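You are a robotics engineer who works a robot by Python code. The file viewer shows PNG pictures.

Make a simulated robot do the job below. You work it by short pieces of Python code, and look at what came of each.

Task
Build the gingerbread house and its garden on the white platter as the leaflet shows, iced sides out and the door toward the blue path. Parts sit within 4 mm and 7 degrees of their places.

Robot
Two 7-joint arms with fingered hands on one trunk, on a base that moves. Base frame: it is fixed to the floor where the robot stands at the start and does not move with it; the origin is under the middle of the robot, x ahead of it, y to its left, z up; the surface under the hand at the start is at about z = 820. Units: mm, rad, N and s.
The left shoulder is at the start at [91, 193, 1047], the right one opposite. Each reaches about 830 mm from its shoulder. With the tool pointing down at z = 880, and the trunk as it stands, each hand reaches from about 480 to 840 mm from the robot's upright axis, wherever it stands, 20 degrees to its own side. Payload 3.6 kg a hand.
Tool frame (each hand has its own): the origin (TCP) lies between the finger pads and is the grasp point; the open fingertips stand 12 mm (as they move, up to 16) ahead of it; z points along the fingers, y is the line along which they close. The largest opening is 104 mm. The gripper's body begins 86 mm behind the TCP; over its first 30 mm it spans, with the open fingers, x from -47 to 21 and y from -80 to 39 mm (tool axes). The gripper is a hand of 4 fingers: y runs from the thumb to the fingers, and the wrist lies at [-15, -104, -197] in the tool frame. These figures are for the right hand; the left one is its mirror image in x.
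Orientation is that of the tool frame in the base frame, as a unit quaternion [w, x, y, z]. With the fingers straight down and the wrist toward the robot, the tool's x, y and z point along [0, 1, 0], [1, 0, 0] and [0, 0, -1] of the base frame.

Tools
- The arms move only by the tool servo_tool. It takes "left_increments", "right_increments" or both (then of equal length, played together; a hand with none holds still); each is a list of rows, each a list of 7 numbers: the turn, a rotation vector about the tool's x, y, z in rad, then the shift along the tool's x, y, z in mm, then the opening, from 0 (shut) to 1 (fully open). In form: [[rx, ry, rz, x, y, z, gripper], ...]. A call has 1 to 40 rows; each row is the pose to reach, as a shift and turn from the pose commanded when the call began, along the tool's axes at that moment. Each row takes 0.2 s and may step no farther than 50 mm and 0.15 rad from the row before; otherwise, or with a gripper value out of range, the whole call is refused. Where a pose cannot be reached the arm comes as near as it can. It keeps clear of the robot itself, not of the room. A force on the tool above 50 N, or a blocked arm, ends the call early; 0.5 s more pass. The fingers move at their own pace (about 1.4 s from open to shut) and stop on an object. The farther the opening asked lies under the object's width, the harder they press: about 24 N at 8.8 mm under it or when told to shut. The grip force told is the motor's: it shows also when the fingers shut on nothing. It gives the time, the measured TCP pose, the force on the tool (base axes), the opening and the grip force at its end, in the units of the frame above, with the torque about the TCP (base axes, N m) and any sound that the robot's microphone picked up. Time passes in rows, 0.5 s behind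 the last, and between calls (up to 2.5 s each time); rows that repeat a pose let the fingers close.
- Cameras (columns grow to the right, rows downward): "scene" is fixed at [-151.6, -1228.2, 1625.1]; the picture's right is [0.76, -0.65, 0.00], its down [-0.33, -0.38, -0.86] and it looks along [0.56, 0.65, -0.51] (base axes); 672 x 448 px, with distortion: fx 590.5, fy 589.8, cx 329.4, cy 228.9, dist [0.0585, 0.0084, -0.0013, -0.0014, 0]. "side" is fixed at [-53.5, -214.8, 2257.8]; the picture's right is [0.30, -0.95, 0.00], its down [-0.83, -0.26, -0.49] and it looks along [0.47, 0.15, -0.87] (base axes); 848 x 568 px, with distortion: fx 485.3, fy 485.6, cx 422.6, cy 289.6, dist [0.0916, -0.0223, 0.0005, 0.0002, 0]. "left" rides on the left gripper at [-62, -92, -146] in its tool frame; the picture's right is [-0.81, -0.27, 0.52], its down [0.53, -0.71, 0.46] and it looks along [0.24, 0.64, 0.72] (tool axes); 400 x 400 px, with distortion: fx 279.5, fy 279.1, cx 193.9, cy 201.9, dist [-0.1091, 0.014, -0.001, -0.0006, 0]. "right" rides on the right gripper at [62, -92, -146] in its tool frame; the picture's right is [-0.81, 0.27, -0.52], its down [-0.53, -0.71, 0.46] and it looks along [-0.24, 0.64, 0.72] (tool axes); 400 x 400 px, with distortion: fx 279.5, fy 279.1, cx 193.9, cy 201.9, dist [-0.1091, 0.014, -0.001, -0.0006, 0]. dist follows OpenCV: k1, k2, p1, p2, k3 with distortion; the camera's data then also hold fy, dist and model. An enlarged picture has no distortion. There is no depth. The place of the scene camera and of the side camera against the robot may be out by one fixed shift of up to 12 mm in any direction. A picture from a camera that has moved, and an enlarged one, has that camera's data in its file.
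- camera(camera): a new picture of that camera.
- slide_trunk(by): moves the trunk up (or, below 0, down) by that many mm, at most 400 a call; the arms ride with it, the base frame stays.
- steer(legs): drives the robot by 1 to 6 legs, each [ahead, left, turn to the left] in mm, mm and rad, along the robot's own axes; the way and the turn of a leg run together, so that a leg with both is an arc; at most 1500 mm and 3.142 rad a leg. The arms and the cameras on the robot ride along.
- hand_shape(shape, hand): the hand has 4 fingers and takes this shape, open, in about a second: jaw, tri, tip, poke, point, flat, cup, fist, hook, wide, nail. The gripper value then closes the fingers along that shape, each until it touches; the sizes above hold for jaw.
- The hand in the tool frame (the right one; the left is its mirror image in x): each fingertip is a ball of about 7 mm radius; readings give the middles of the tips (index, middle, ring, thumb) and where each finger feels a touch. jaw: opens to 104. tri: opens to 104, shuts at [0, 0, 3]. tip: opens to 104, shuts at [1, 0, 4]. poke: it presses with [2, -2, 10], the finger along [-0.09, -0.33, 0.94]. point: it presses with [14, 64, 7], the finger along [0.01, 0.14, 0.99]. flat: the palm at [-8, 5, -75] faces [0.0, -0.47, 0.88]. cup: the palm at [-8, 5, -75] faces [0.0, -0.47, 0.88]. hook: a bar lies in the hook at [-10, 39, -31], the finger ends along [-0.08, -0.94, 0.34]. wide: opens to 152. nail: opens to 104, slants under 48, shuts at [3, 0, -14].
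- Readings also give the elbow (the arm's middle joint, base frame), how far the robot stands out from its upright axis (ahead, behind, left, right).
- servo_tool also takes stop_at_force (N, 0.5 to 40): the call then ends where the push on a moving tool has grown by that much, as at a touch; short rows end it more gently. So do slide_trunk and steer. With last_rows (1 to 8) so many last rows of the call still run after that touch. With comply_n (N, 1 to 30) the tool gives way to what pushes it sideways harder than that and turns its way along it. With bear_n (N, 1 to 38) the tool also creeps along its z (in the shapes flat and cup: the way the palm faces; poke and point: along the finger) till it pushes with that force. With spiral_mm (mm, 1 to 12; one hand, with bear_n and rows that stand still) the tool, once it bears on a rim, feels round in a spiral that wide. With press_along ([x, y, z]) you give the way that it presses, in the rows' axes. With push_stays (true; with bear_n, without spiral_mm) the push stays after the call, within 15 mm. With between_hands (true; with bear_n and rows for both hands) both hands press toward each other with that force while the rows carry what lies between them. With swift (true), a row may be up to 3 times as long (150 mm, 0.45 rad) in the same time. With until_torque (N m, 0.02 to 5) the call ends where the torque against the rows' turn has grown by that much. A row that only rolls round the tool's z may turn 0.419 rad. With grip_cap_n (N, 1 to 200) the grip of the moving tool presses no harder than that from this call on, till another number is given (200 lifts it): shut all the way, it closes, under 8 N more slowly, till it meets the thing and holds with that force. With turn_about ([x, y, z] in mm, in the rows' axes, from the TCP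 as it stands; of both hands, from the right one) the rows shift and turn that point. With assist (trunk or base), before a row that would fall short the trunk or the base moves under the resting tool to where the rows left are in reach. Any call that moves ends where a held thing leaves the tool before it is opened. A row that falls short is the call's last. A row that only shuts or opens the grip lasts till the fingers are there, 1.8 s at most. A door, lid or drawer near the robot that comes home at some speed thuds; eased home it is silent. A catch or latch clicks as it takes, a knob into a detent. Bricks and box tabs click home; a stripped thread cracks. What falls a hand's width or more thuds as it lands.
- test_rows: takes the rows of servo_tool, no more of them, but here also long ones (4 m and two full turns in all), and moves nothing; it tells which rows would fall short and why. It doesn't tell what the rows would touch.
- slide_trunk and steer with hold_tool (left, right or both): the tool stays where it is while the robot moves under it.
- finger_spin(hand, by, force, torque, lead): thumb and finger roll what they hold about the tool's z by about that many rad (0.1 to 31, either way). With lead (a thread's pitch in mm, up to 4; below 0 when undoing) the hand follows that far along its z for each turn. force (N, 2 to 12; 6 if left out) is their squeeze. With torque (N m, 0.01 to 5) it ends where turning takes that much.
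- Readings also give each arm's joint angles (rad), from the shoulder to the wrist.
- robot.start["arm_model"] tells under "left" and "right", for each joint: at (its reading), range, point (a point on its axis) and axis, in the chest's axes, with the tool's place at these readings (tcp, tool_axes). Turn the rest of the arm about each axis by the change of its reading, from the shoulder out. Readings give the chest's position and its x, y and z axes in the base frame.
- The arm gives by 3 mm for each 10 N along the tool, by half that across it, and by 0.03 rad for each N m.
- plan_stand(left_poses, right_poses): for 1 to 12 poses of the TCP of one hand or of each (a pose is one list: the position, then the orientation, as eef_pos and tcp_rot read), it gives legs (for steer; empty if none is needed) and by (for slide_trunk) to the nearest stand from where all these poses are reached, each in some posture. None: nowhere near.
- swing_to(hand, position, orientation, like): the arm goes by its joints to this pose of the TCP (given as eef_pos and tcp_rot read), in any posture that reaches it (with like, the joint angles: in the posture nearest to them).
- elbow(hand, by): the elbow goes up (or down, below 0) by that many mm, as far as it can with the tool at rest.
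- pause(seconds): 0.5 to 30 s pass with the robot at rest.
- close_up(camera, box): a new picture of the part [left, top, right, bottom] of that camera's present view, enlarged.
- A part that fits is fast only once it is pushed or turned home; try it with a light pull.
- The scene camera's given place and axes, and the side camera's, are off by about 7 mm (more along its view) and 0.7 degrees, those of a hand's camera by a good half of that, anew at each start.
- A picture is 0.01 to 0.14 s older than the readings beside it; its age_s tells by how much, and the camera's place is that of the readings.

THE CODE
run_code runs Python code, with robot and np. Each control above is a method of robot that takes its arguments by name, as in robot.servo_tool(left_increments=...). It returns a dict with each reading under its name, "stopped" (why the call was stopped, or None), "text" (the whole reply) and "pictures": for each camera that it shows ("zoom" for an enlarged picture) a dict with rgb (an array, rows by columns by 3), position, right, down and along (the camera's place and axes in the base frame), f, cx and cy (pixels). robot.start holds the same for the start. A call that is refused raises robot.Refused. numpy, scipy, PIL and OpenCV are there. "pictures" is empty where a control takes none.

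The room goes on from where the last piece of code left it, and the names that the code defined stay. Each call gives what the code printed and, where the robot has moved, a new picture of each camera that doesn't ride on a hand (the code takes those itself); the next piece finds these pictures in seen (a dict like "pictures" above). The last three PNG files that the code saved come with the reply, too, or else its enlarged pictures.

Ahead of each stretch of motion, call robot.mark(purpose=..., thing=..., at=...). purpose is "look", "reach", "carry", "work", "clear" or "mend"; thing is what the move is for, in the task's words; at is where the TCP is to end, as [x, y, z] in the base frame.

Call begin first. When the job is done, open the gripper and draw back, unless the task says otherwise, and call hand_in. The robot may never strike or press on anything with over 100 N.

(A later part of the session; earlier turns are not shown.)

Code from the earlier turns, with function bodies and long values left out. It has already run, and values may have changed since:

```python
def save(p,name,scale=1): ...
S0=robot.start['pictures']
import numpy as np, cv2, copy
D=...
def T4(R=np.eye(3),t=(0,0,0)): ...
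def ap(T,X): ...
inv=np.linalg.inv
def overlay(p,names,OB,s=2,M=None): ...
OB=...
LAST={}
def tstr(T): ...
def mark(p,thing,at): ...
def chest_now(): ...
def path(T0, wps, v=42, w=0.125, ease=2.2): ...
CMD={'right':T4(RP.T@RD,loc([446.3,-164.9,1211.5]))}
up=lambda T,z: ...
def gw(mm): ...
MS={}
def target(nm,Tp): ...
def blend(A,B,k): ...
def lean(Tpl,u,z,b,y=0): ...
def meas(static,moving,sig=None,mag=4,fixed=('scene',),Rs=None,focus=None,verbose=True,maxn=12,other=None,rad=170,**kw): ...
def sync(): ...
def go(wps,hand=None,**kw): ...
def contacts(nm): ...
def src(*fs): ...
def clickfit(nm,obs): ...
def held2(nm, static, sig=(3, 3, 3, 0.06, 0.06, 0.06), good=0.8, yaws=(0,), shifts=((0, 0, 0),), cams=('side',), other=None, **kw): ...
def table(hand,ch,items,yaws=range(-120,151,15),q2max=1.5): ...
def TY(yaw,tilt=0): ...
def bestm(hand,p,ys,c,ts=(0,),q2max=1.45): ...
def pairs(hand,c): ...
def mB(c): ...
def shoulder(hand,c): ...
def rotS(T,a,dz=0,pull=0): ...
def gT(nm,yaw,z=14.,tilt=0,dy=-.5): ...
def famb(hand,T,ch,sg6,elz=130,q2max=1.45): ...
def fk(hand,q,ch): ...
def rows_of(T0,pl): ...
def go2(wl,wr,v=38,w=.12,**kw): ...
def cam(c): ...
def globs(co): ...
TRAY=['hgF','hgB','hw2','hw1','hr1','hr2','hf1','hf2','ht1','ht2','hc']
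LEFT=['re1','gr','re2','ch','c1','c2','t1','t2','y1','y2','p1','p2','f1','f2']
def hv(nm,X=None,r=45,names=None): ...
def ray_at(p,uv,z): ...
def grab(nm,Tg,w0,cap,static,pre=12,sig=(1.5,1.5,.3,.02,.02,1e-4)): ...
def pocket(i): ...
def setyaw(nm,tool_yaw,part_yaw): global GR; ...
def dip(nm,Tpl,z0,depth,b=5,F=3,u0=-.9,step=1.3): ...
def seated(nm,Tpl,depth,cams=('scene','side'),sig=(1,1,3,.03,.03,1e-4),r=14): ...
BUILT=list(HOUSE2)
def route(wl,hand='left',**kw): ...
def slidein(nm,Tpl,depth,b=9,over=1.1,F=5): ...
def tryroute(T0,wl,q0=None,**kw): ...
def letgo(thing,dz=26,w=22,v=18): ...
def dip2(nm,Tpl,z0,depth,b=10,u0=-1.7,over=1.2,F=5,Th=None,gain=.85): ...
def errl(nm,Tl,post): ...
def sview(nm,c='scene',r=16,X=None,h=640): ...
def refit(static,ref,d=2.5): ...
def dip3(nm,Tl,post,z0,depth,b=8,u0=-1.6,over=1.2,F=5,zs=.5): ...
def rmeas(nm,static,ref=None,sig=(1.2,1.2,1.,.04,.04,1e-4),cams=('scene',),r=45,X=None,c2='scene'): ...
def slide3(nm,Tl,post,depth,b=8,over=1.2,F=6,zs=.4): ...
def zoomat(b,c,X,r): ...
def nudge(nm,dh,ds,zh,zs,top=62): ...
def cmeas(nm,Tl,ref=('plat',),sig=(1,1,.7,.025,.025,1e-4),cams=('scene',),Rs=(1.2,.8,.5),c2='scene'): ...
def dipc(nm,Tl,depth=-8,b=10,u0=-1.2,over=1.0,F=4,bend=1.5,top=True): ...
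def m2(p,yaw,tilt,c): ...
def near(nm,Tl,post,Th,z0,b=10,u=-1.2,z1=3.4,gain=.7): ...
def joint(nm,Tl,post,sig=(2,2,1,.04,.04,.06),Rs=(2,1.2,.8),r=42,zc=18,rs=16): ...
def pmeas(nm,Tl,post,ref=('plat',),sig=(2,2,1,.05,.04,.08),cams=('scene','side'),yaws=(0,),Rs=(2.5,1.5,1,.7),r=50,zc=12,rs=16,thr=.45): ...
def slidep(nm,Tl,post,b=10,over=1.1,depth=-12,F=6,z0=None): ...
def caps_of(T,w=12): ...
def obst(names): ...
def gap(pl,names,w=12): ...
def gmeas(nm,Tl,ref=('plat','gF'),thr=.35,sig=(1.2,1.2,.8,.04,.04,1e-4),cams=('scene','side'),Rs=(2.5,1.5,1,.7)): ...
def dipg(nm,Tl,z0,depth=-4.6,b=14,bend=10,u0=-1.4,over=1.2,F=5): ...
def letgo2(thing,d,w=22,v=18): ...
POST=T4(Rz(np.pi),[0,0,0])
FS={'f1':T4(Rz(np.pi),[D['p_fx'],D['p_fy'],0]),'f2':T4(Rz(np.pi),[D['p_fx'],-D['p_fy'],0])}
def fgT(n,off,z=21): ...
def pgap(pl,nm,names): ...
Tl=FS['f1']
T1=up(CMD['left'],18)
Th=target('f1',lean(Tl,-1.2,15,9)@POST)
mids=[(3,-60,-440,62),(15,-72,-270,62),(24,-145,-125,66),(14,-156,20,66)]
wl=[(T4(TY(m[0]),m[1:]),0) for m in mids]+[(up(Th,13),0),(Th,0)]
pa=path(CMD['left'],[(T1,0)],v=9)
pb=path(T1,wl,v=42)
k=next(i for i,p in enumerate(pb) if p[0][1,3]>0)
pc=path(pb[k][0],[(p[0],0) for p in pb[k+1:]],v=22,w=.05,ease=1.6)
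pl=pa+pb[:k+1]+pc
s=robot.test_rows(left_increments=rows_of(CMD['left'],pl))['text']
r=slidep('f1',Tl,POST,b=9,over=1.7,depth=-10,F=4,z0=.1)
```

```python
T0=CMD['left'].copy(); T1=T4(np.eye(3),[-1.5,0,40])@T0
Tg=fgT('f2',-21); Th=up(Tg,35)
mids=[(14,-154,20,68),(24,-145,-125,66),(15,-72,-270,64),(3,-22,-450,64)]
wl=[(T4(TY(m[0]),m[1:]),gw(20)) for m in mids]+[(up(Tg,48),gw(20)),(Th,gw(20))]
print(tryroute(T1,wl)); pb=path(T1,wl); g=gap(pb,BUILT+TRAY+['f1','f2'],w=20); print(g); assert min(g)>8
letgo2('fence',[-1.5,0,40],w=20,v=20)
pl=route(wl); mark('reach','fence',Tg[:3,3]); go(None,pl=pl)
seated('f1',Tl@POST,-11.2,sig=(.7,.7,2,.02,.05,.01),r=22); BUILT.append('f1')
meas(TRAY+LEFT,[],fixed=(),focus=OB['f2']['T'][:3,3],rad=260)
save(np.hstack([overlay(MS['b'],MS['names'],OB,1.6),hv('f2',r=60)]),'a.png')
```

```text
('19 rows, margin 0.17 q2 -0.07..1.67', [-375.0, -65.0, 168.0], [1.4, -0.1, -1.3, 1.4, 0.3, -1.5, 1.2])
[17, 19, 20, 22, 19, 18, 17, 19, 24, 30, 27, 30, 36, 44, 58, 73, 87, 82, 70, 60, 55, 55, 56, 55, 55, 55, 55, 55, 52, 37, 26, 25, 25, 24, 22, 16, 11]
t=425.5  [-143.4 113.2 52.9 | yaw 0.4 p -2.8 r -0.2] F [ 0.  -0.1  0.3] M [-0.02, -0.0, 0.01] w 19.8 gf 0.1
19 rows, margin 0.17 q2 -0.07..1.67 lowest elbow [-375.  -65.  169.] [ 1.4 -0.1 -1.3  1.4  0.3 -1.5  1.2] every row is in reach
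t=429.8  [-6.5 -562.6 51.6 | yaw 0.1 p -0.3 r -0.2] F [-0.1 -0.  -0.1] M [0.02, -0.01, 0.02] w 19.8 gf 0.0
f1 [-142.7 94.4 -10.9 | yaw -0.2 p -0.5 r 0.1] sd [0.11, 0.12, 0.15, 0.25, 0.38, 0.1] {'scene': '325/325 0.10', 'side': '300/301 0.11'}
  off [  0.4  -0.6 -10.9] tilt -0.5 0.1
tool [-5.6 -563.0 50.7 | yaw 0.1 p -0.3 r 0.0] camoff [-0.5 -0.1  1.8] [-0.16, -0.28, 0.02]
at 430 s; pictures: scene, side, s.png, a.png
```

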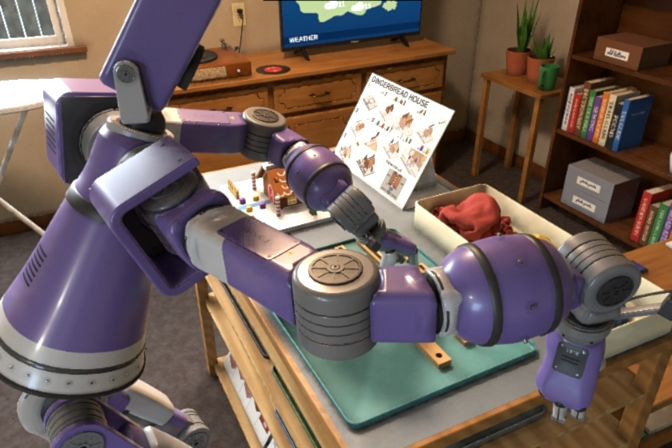

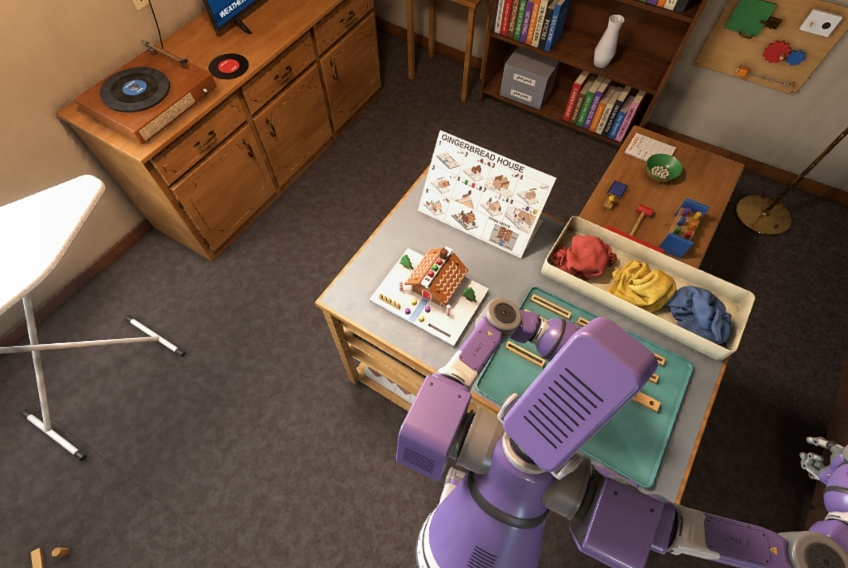

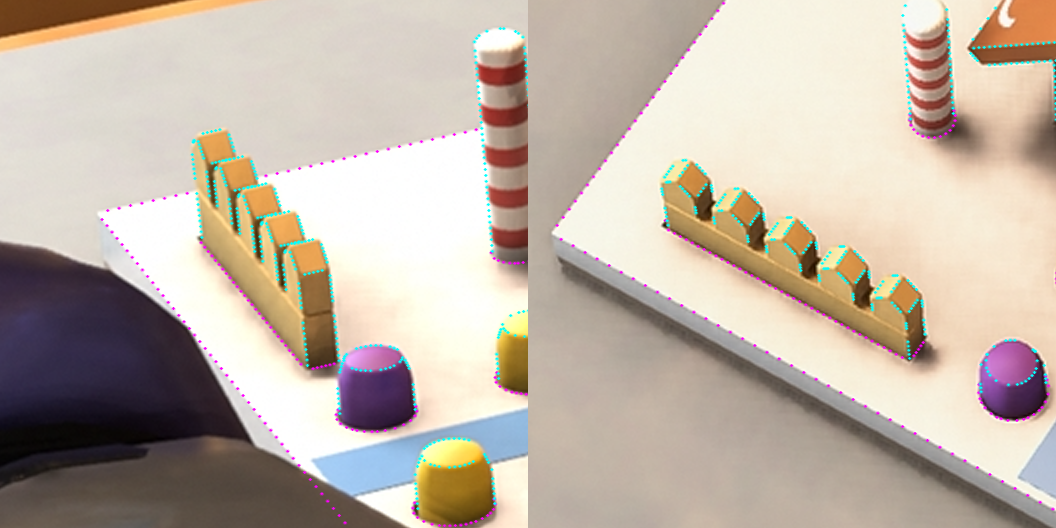

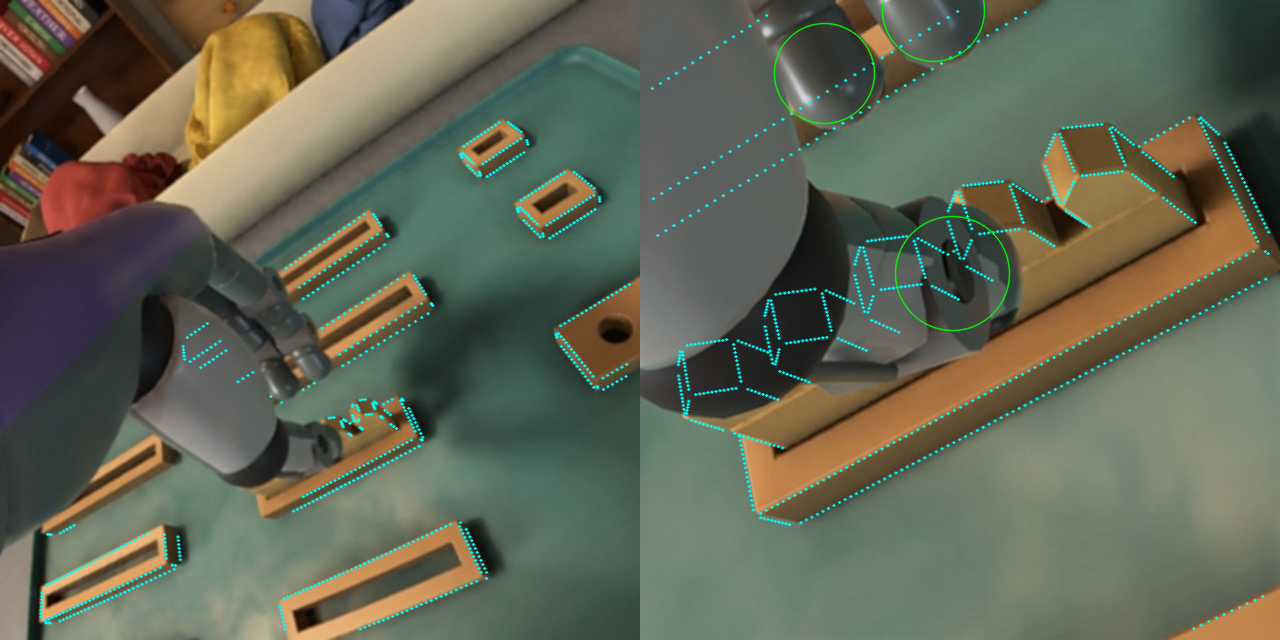

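```python
print(LAST['left_joint angles'])
for off in(0,-6,-10,-14,-21):
    G=inv(fgT('f2',off))@OB['f2']['T']
    print(off,[gap([(lean(FS['f2'],0,z,b)@POST@inv(G),0)]*2,BUILT,w=w)[0] for z,b,w in((-10,2.7,8),(-10,2.7,18),(-9,4.5,8),(-9,4.5,18),(0,4.5,18),(10,4.5,18),(25,4.5,18))], [np.round(famb('left',lean(FS['f2'],0,z,b)@POST@inv(G),chest_now(),-1,q2max=2.2)[0],2) for z,b in((15,9),(3,12),(-9,4))])
```

```text
[1.801, -0.04, -1.785, 1.47, 0.738, -1.309, 1.599]
0 [5, 4, 7, 6, 8, 13, 19] [np.float64(0.3), np.float64(0.31), np.float64(0.37)]
-6 [6, 4, 8, 6, 9, 14, 19] [np.float64(0.28), np.float64(0.3), np.float64(0.36)]
-10 [7, 5, 8, 7, 10, 14, 20] [np.float64(0.28), np.float64(0.29), np.float64(0.35)]
-14 [8, 7, 10, 9, 11, 15, 21] [np.float64(0.27), np.float64(0.28), np.float64(0.34)]
-21 [11, 11, 14, 13, 15, 18, 23] [np.float64(0.25), np.float64(0.27), np.float64(0.33)]
at 430 s; pictures: none, as the robot has not moved
```

```python
CMD['left']=blend(Th,MS['T'],.8); Tg=fgT('f2',-10); mark('reach','fence',Tg[:3,3])
grab('f2',Tg,20,14,TRAY+LEFT,pre=14,sig=(.7,1,.3,.04,.03,.06))
```

```text
t=432.8  [-8.4 -552.9 9.5 | yaw -0.1 p 0.4 r -0.5] F [-0.5 -0.9  0.2] M [0.01, 0.02, 0.03] w 5.7 gf 13.8
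  tips [[-8.2, 8.4, 4.2], [9.7, 10.1, 2.8], [25.1, -7.6, -60.5], [0.7, -8.3, 2.6]] [[-8.0, 4.4, 4.0], [9.1, 5.3, 3.2], None, [0.6, -2.3, 1.4]]
f2 [-6.4 -542.2 -14.3 | yaw -1.0 p -0.1 r -1.1] {'h': 0.54} moved [ 0.2 -0.1  0.1] tool [-7.5 -552.7 10.0 | yaw 0.1 p 0.5 r -0.4] in tool [10.7 1.3 24.2 | yaw 91.1 p 0.6 r 179.3]
  touch in part [[3.7, -18.8, 20.0], [4.3, -1.7, 21.0], [-3.1, -10.4, 22.7]]
  tips in part [[7.7, -19.0, 19.7], [9.1, -1.0, 21.3], [-9.2, -10.4, 21.6]]
at 433 s; pictures: scene, side, a.png
```

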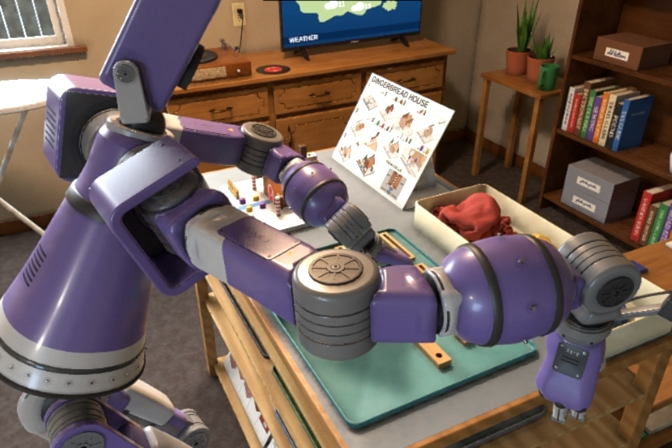

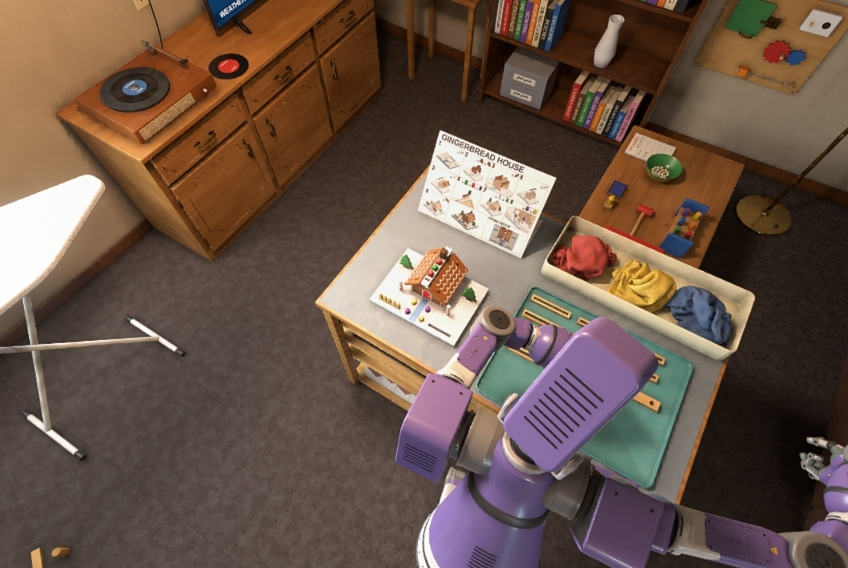

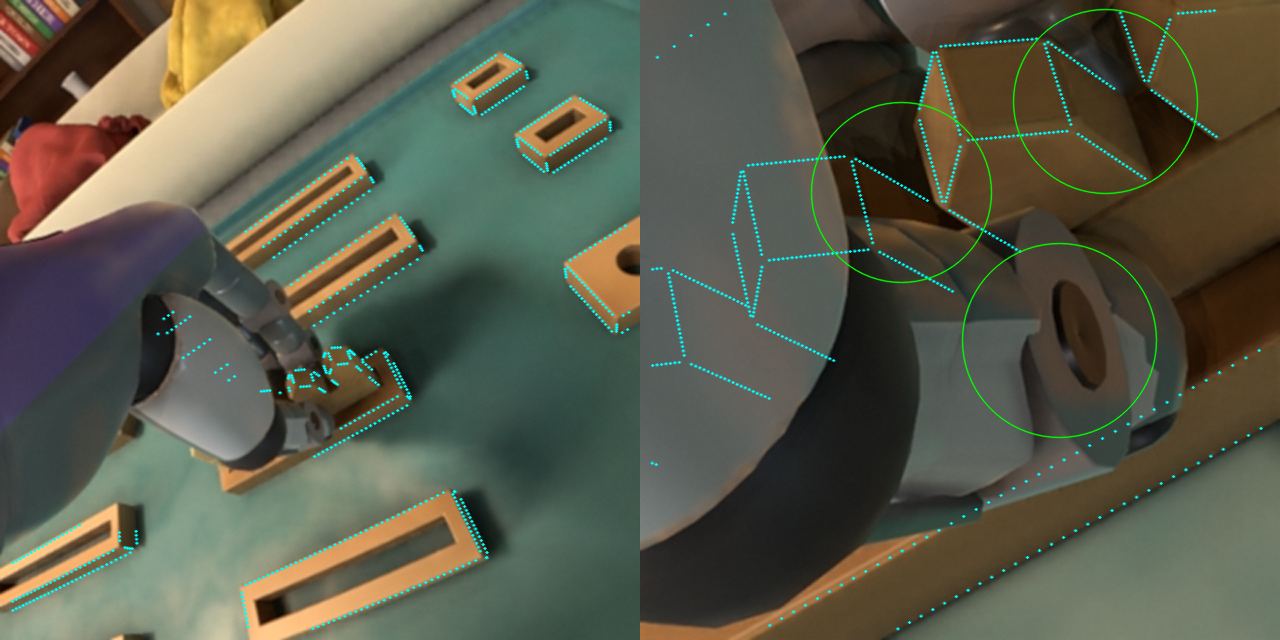

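```python
Tl=FS['f2']; T1=up(CMD['left'],18); Th=target('f2',lean(Tl,-1.2,15,9)@POST); print(tstr(Th))
wl=[(T4(TY(1),[-18,-470,54]),0),(T4(TY(3),[-75,-290,58]),0),(T4(np.eye(3),[6,-40,14])@Th,0),(Th,0)]
pa=path(CMD['left'],[(T1,0)],v=9); pb=path(T1,wl,v=42,ease=2.6); pl=pa+pb
print(tryroute(T1,wl)); g=gap(pb,BUILT+TRAY,w=8); pg=pgap(pb,'f2',BUILT+TRAY); print(g,pg); assert min(g)>10 and min(pg)>7
s=robot.test_rows(left_increments=rows_of(CMD['left'],pl))['text']; print(s[:60]); assert 'every row' in s
mark('carry','fence',target('f2',lean(Tl,0,-11,0)@POST)[:3,3]); go(None,pl=pl); LEFT.remove('f2'); print(LAST['left_joint angles'])
pmeas('f2',Tl,POST,ref=('plat','c2','gF'),yaws=(0,3,-3),zc=15,rs=22,r=80,thr=.3)
```

```text
[-146.4 -106.0 38.7 | yaw 1.1 p -8.4 r 0.5]
('13 rows, margin 0.05 q2 0.04..1.52', [-186.0, -250.0, 291.0], [2.3, 1.5, -2.5, 2.2, 0.2, -0.6, 1.4])
[24, 29, 35, 40, 47, 48, 46, 47, 48, 48, 49, 49, 49, 49, 54, 64, 79, 88, 73, 58, 45, 35, 28, 25, 24] [11, 17, 23, 28, 32, 33, 34, 36, 39, 37, 36, 37, 37, 37, 38, 45, 60, 67, 55, 47, 47, 48, 34, 28, 21]
every row is in reach
left fingertips at the last pose, as n
t=436.5  [-147.0 -105.1 41.6 | yaw 0.8 p -8.7 r 0.6] F [ 0.1 -0.6 -0.5] M [0.01, 0.0, -0.01] w 5.7 gf 13.8
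[1.66, 1.545, -1.869, 2.241, 0.26, -0.646, 1.3]
  ref [0.85, 0.0, 0.0]
f2 {'h': 0.58, 'sc': 0.6, 'si': 0.62} slip [-1.1 0.5 0.1 | yaw -3.2 p 2.9 r -0.7] tool [-144.8 -105.3 40.5 | yaw 0.7 p -8.7 r 0.7]
  lean frame: u,v,z [-1.8 -1.2 16.8] yaw -3.6 lean 6.3 side -0.0
at 436 s; pictures: scene, side, a.png
```

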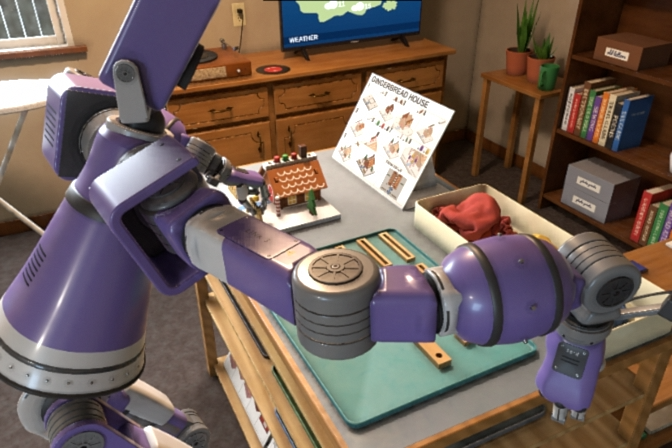

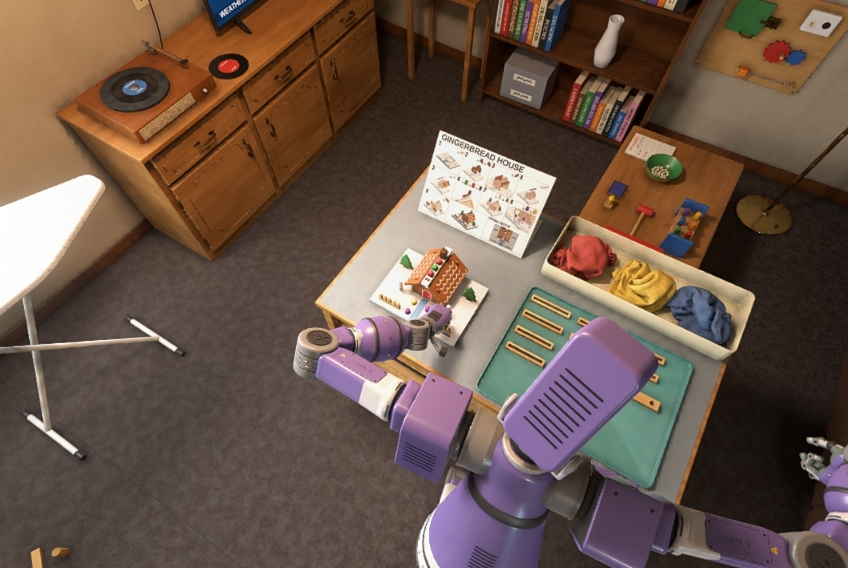

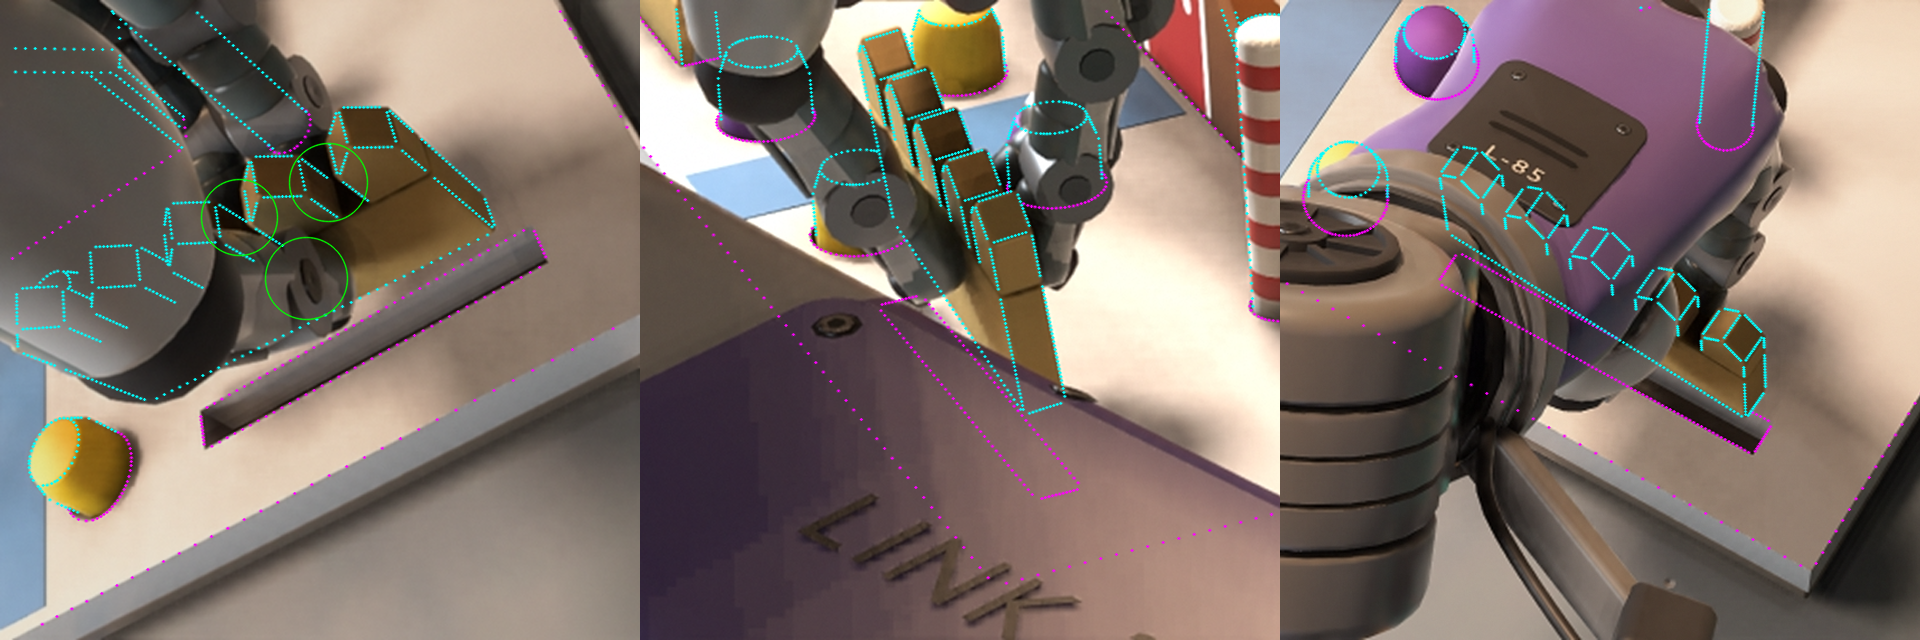

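```python
Tn=near('f2',Tl,POST,Th,16.8,b=9,u=-1.2,z1=3.4,gain=.75); print(LAST['left_joint angles'])
pmeas('f2',Tl,POST,ref=('plat','y2'),yaws=(0,),zc=10,rs=20,r=70,thr=.3)
```

```text
t=437.9  [-144.2 -104.9 25.6 | yaw 4.2 p -11.6 r 0.5] F [0.4 1.1 0.6] M [-0.01, 0.02, -0.01] w 4.6 gf 13.8
[1.595, 1.51, -1.892, 2.236, 0.023, -0.698, 1.541]
  ref [0.65, 0.0]
f2 {'h': 0.61, 'sc': 0.37, 'si': 0.41} slip [-0.6 -0.9 0.6 | yaw 0.1 p -0.6 r -0.6] tool [-143.9 -105.7 25.2 | yaw 4.4 p -11.7 r 0.7]
  lean frame: u,v,z [-2.6 -0.2  2.3] yaw 0.1 lean 9.9 side 0.4
at 438 s; pictures: scene, side, a.png
```

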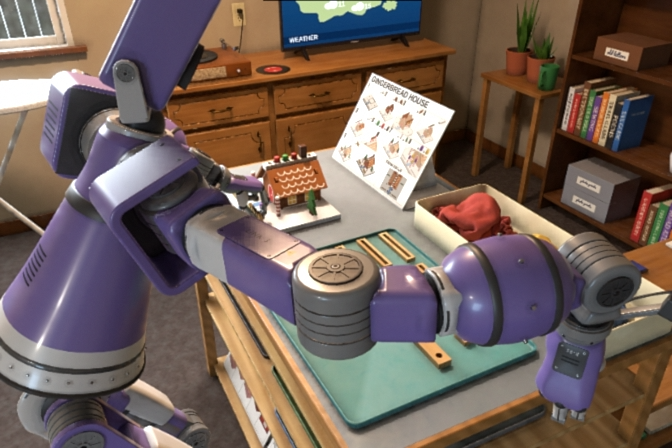

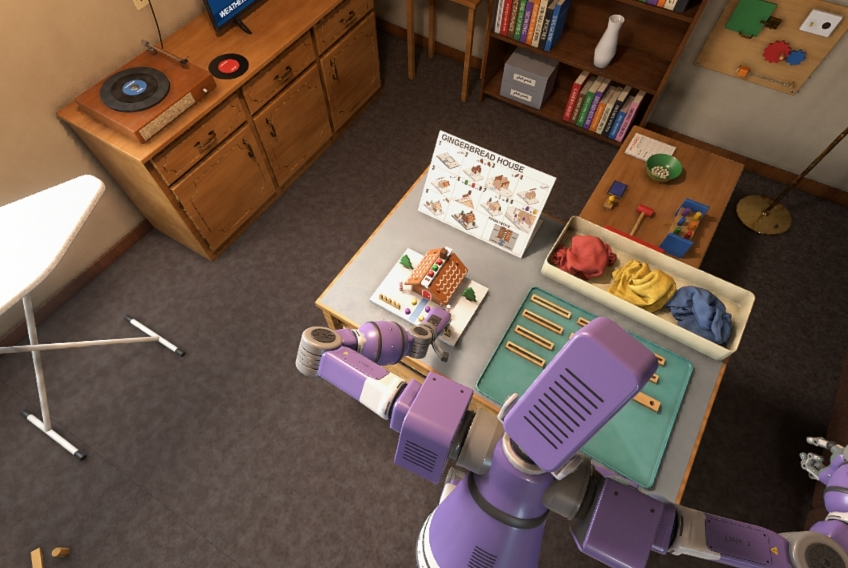

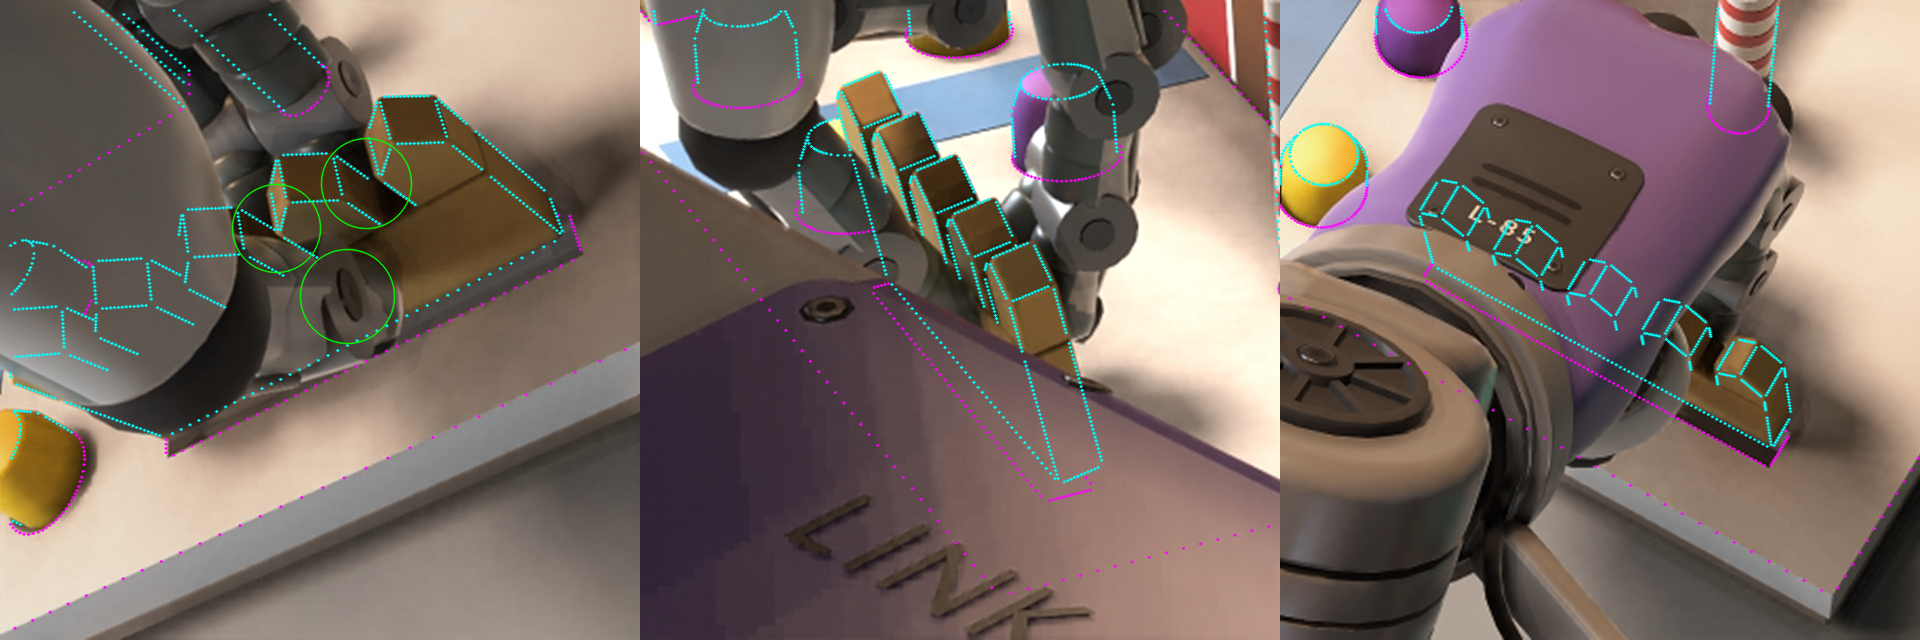

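```python
seq=[(-1.6,1.,9.6),(-1.3,.1,9.5),(-.3,-.1,9.5),(.7,-.5,9.5),(1.7,-1.,9.5),(1.4,-2.1,8.2),(.7,-3.3,6.5),(0,-4.7,5),(-.1,-6.3,3.6),(-.2,-8,2.4),(-.2,-9.8,2)]
pl=[(target('f2',lean(Tl,u,z,b)@POST),0) for u,z,b in seq]; g=gap(pl,BUILT,w=6); print(g); assert min(g)>4
r=go(None,pl=pl,stop_at_force=4); sync(); print(r['stopped'],LAST['left_joint angles'])
pmeas('f2',Tl,POST,ref=('plat','y2'),yaws=(0,),zc=10,rs=20,r=70,thr=.3)
```

```text
[19, 18, 18, 19, 19, 20, 20, 20, 21, 19, 18, 17, 15, 13, 12, 11, 10, 9, 8, 8, 8]
t=440.0 STOP:stopped in row 8 ( force [-146.0 -104.5 22.8 | yaw 4.2 p -9.8 r 1.0] F [1.1 0.2 0.6] M [0.02, 0.01, -0.06] w 5.0 gf 13.5
stopped in row 8 ( force [1.6, 1.506, -1.885, 2.236, 0.093, -0.709, 1.484]
  ref [0.73, 0.0]
f2 {'h': 0.57, 'sc': 0.34, 'si': 0.25} slip [0.3 0.1 0.6 | yaw -0.3 p -2.3 r 1.5] tool [-146.6 -106.0 23.3 | yaw 4.2 p -9.8 r 1.0]
  lean frame: u,v,z [0.7 0.  0.9] yaw -0.3 lean 10.3 side -1.3
at 440 s; pictures: scene, side, a.png
```

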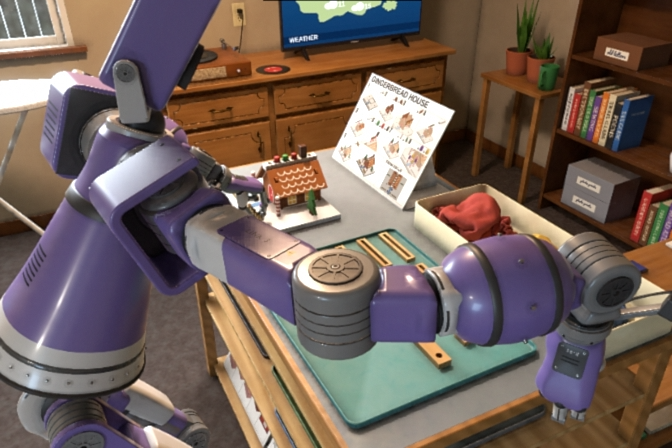

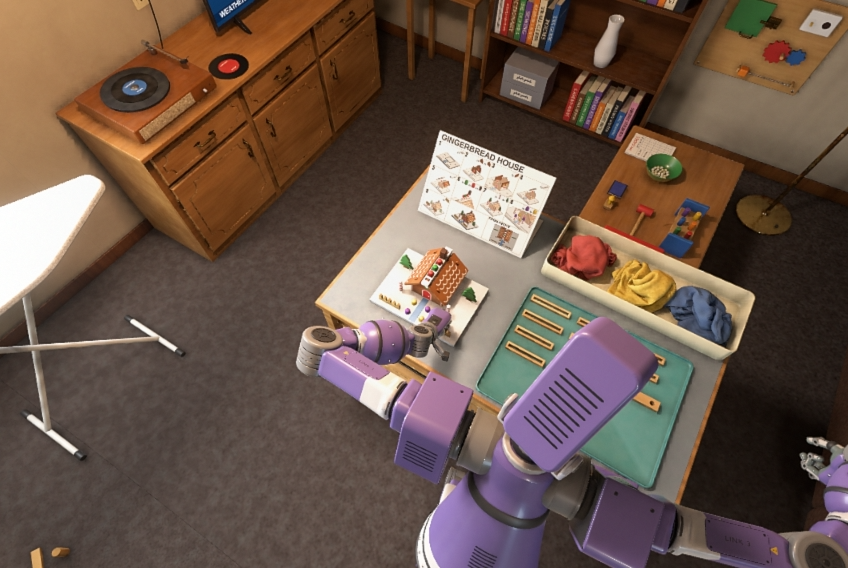

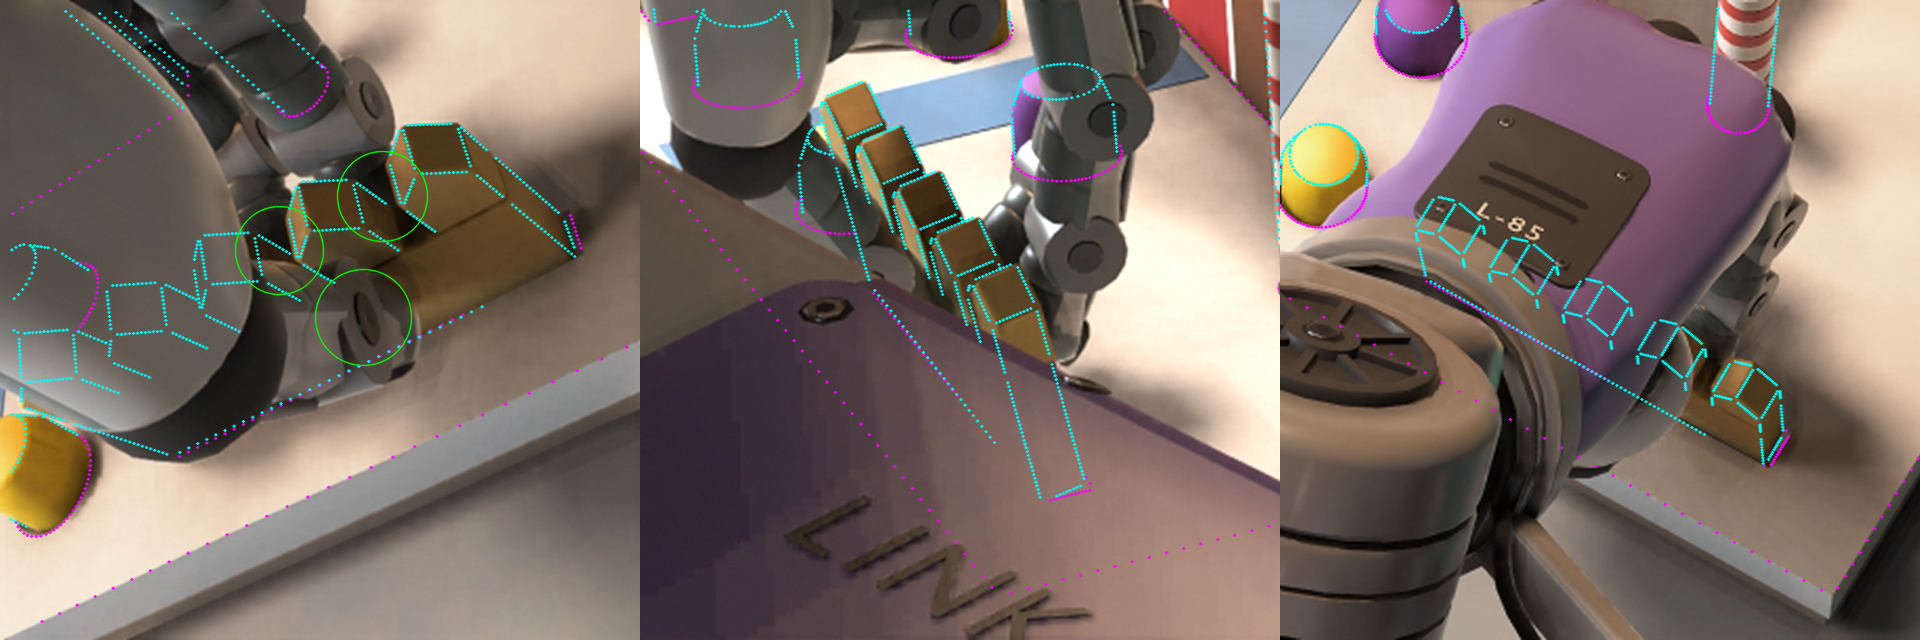

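```python
Xe=np.array([-143,-134,1.]); Xi=np.array([-143,-56,1.])
def raw(z,h=640): return cv2.resize(z['rgb'],(int(z['rgb'].shape[1]*h/z['rgb'].shape[0]),h),interpolation=cv2.INTER_CUBIC)
z1=zoomat(MS['b'],'left',Xe,33); z2=zoomat(S0['side'],'side',Xe,16); z3=zoomat(S0['scene'],'scene',np.array([-147,-90,25.]),16)
g_=lambda a:np.clip((a/255.)**.7*255,0,255).astype(np.uint8)
save(np.hstack([g_(raw(z1)),g_(raw(z2))]),'a.png')
save(np.hstack([overlay(z1,MS['names'],OB,640/z1['rgb'].shape[0]),overlay(z2,MS['names'],OB,640/z2['rgb'].shape[0])]),'b.png')
save(np.hstack([g_(raw(z3)),overlay(z3,MS['names'],OB,640/z3['rgb'].shape[0])]),'c.png')
def corners(nm,Tl):
    E=inv(Tl)@OB[nm]['T']; t=D['t']/2; w=D['f_w']
    for lab,p in(('lead outer',[-t,-w,0]),('trail outer',[t,-w,0]),('lead inner',[-t,w,0]),('trail inner',[t,w,0])): print('  ',lab,ap(E,p).round(2).tolist())
corners('f2',Tl); print(D['p_g']/2,D['p_fl'])
```

```text
lead outer [4.62, 39.41, -0.67]
   trail outer [-3.13, 39.45, 0.73]
   lead inner [4.51, -39.42, 1.15]
   trail inner [-3.24, -39.38, 2.55]
4.4178972022990655 40.47608572617442
at 440 s; pictures: a.png, b.png, c.png
```

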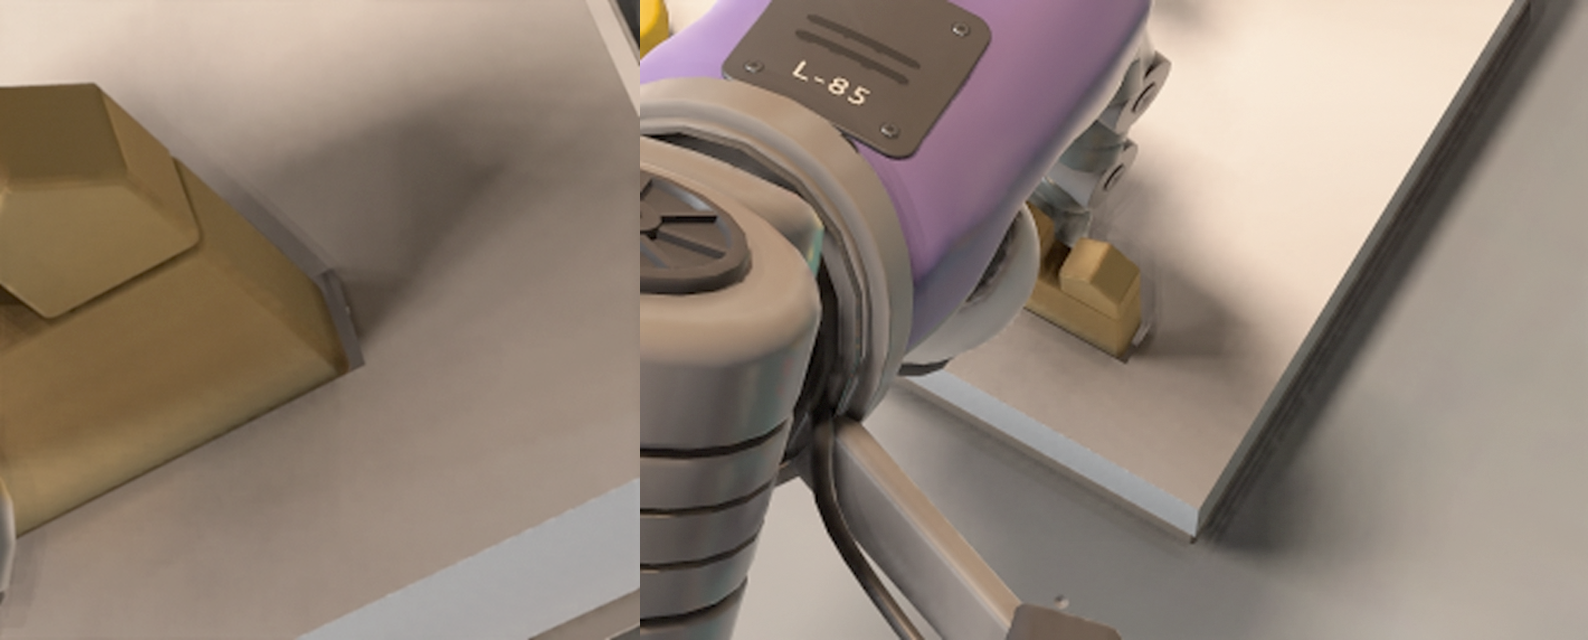

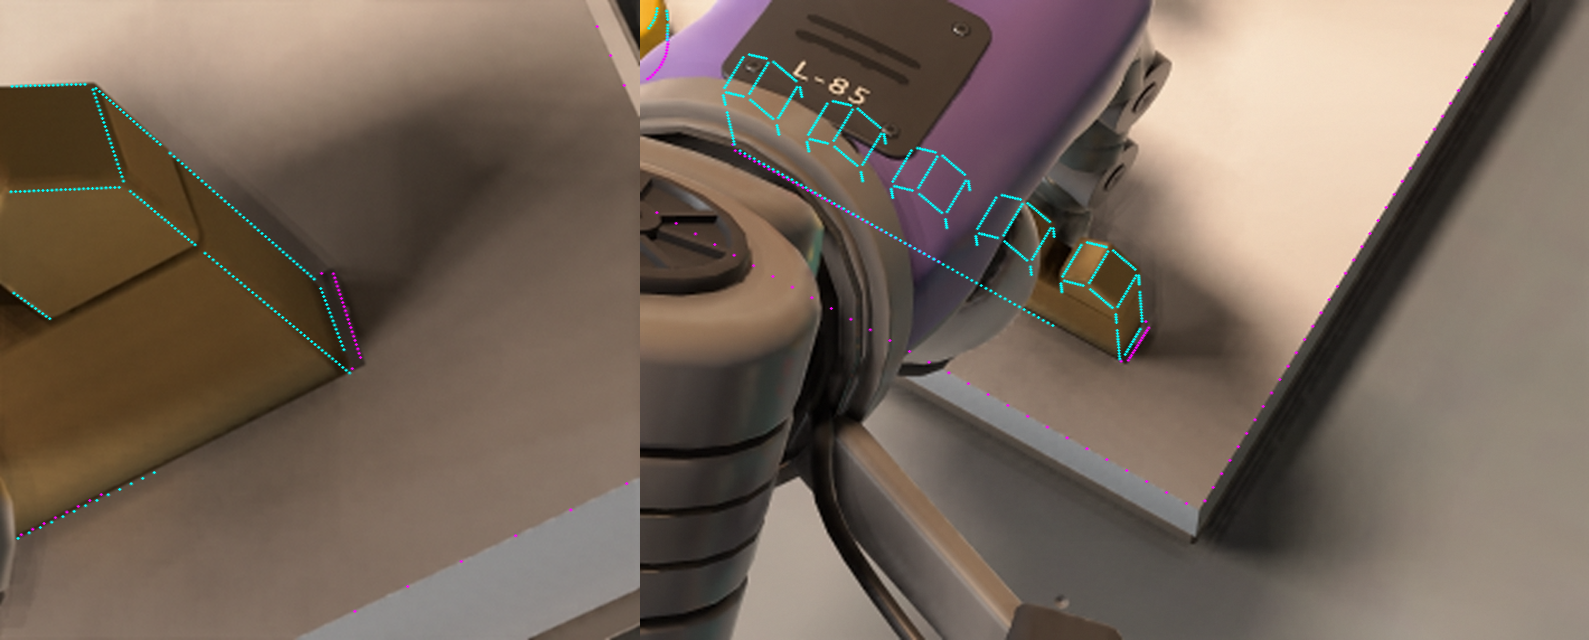

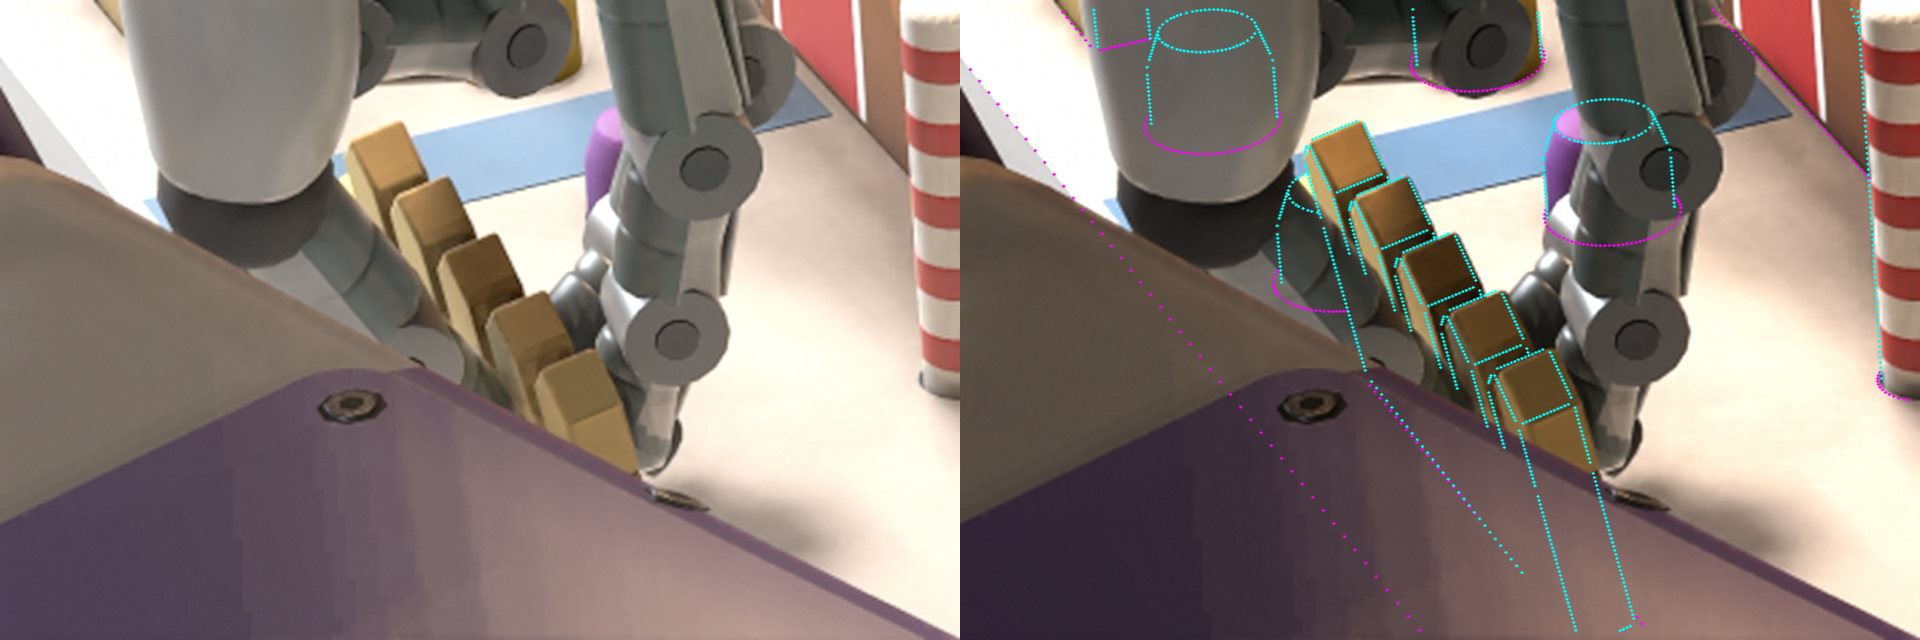

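```python
mark('mend','fence',target('f2',lean(Tl,0,-11,0)@POST)[:3,3])
seq=[(0,1.3,10.5),(-1.3,1.4,11),(-2.0,.9,11.3),(-2.0,.2,11.3),(-2.0,-.3,11.3)]
pl=[(target('f2',lean(Tl,u,z,b)@POST),0) for u,z,b in seq]
r=go(None,pl=pl,stop_at_force=2.5); sync(); print(r['stopped'])
pmeas('f2',Tl,POST,ref=('plat','y2'),yaws=(0,),zc=10,rs=20,r=70,thr=.3); corners('f2',Tl)
```

```text
t=441.1  [-145.4 -105.3 22.7 | yaw 4.4 p -10.6 r -0.7] F [-1.1  0.2  1.7] M [0.05, 0.03, 0.02] w 5.6 gf 14.1
None
  ref [0.71, 0.0]
f2 {'h': 0.64, 'sc': 0.33, 'si': 0.4} slip [-1.5 0.3 0.3 | yaw -0.8 p 4.6 r 0.9] tool [-145.0 -105.4 23.3 | yaw 4.4 p -10.7 r -0.6]
  lean frame: u,v,z [ 0.2 -0.3  0.7] yaw -1.0 lean 6.7 side -0.9
   lead outer [4.71, 39.05, -0.4]
   trail outer [-3.11, 39.18, 0.52]
   lead inner [3.53, -39.78, 0.82]
   trail inner [-4.29, -39.65, 1.74]
at 441 s; pictures: scene, side, a.png
```

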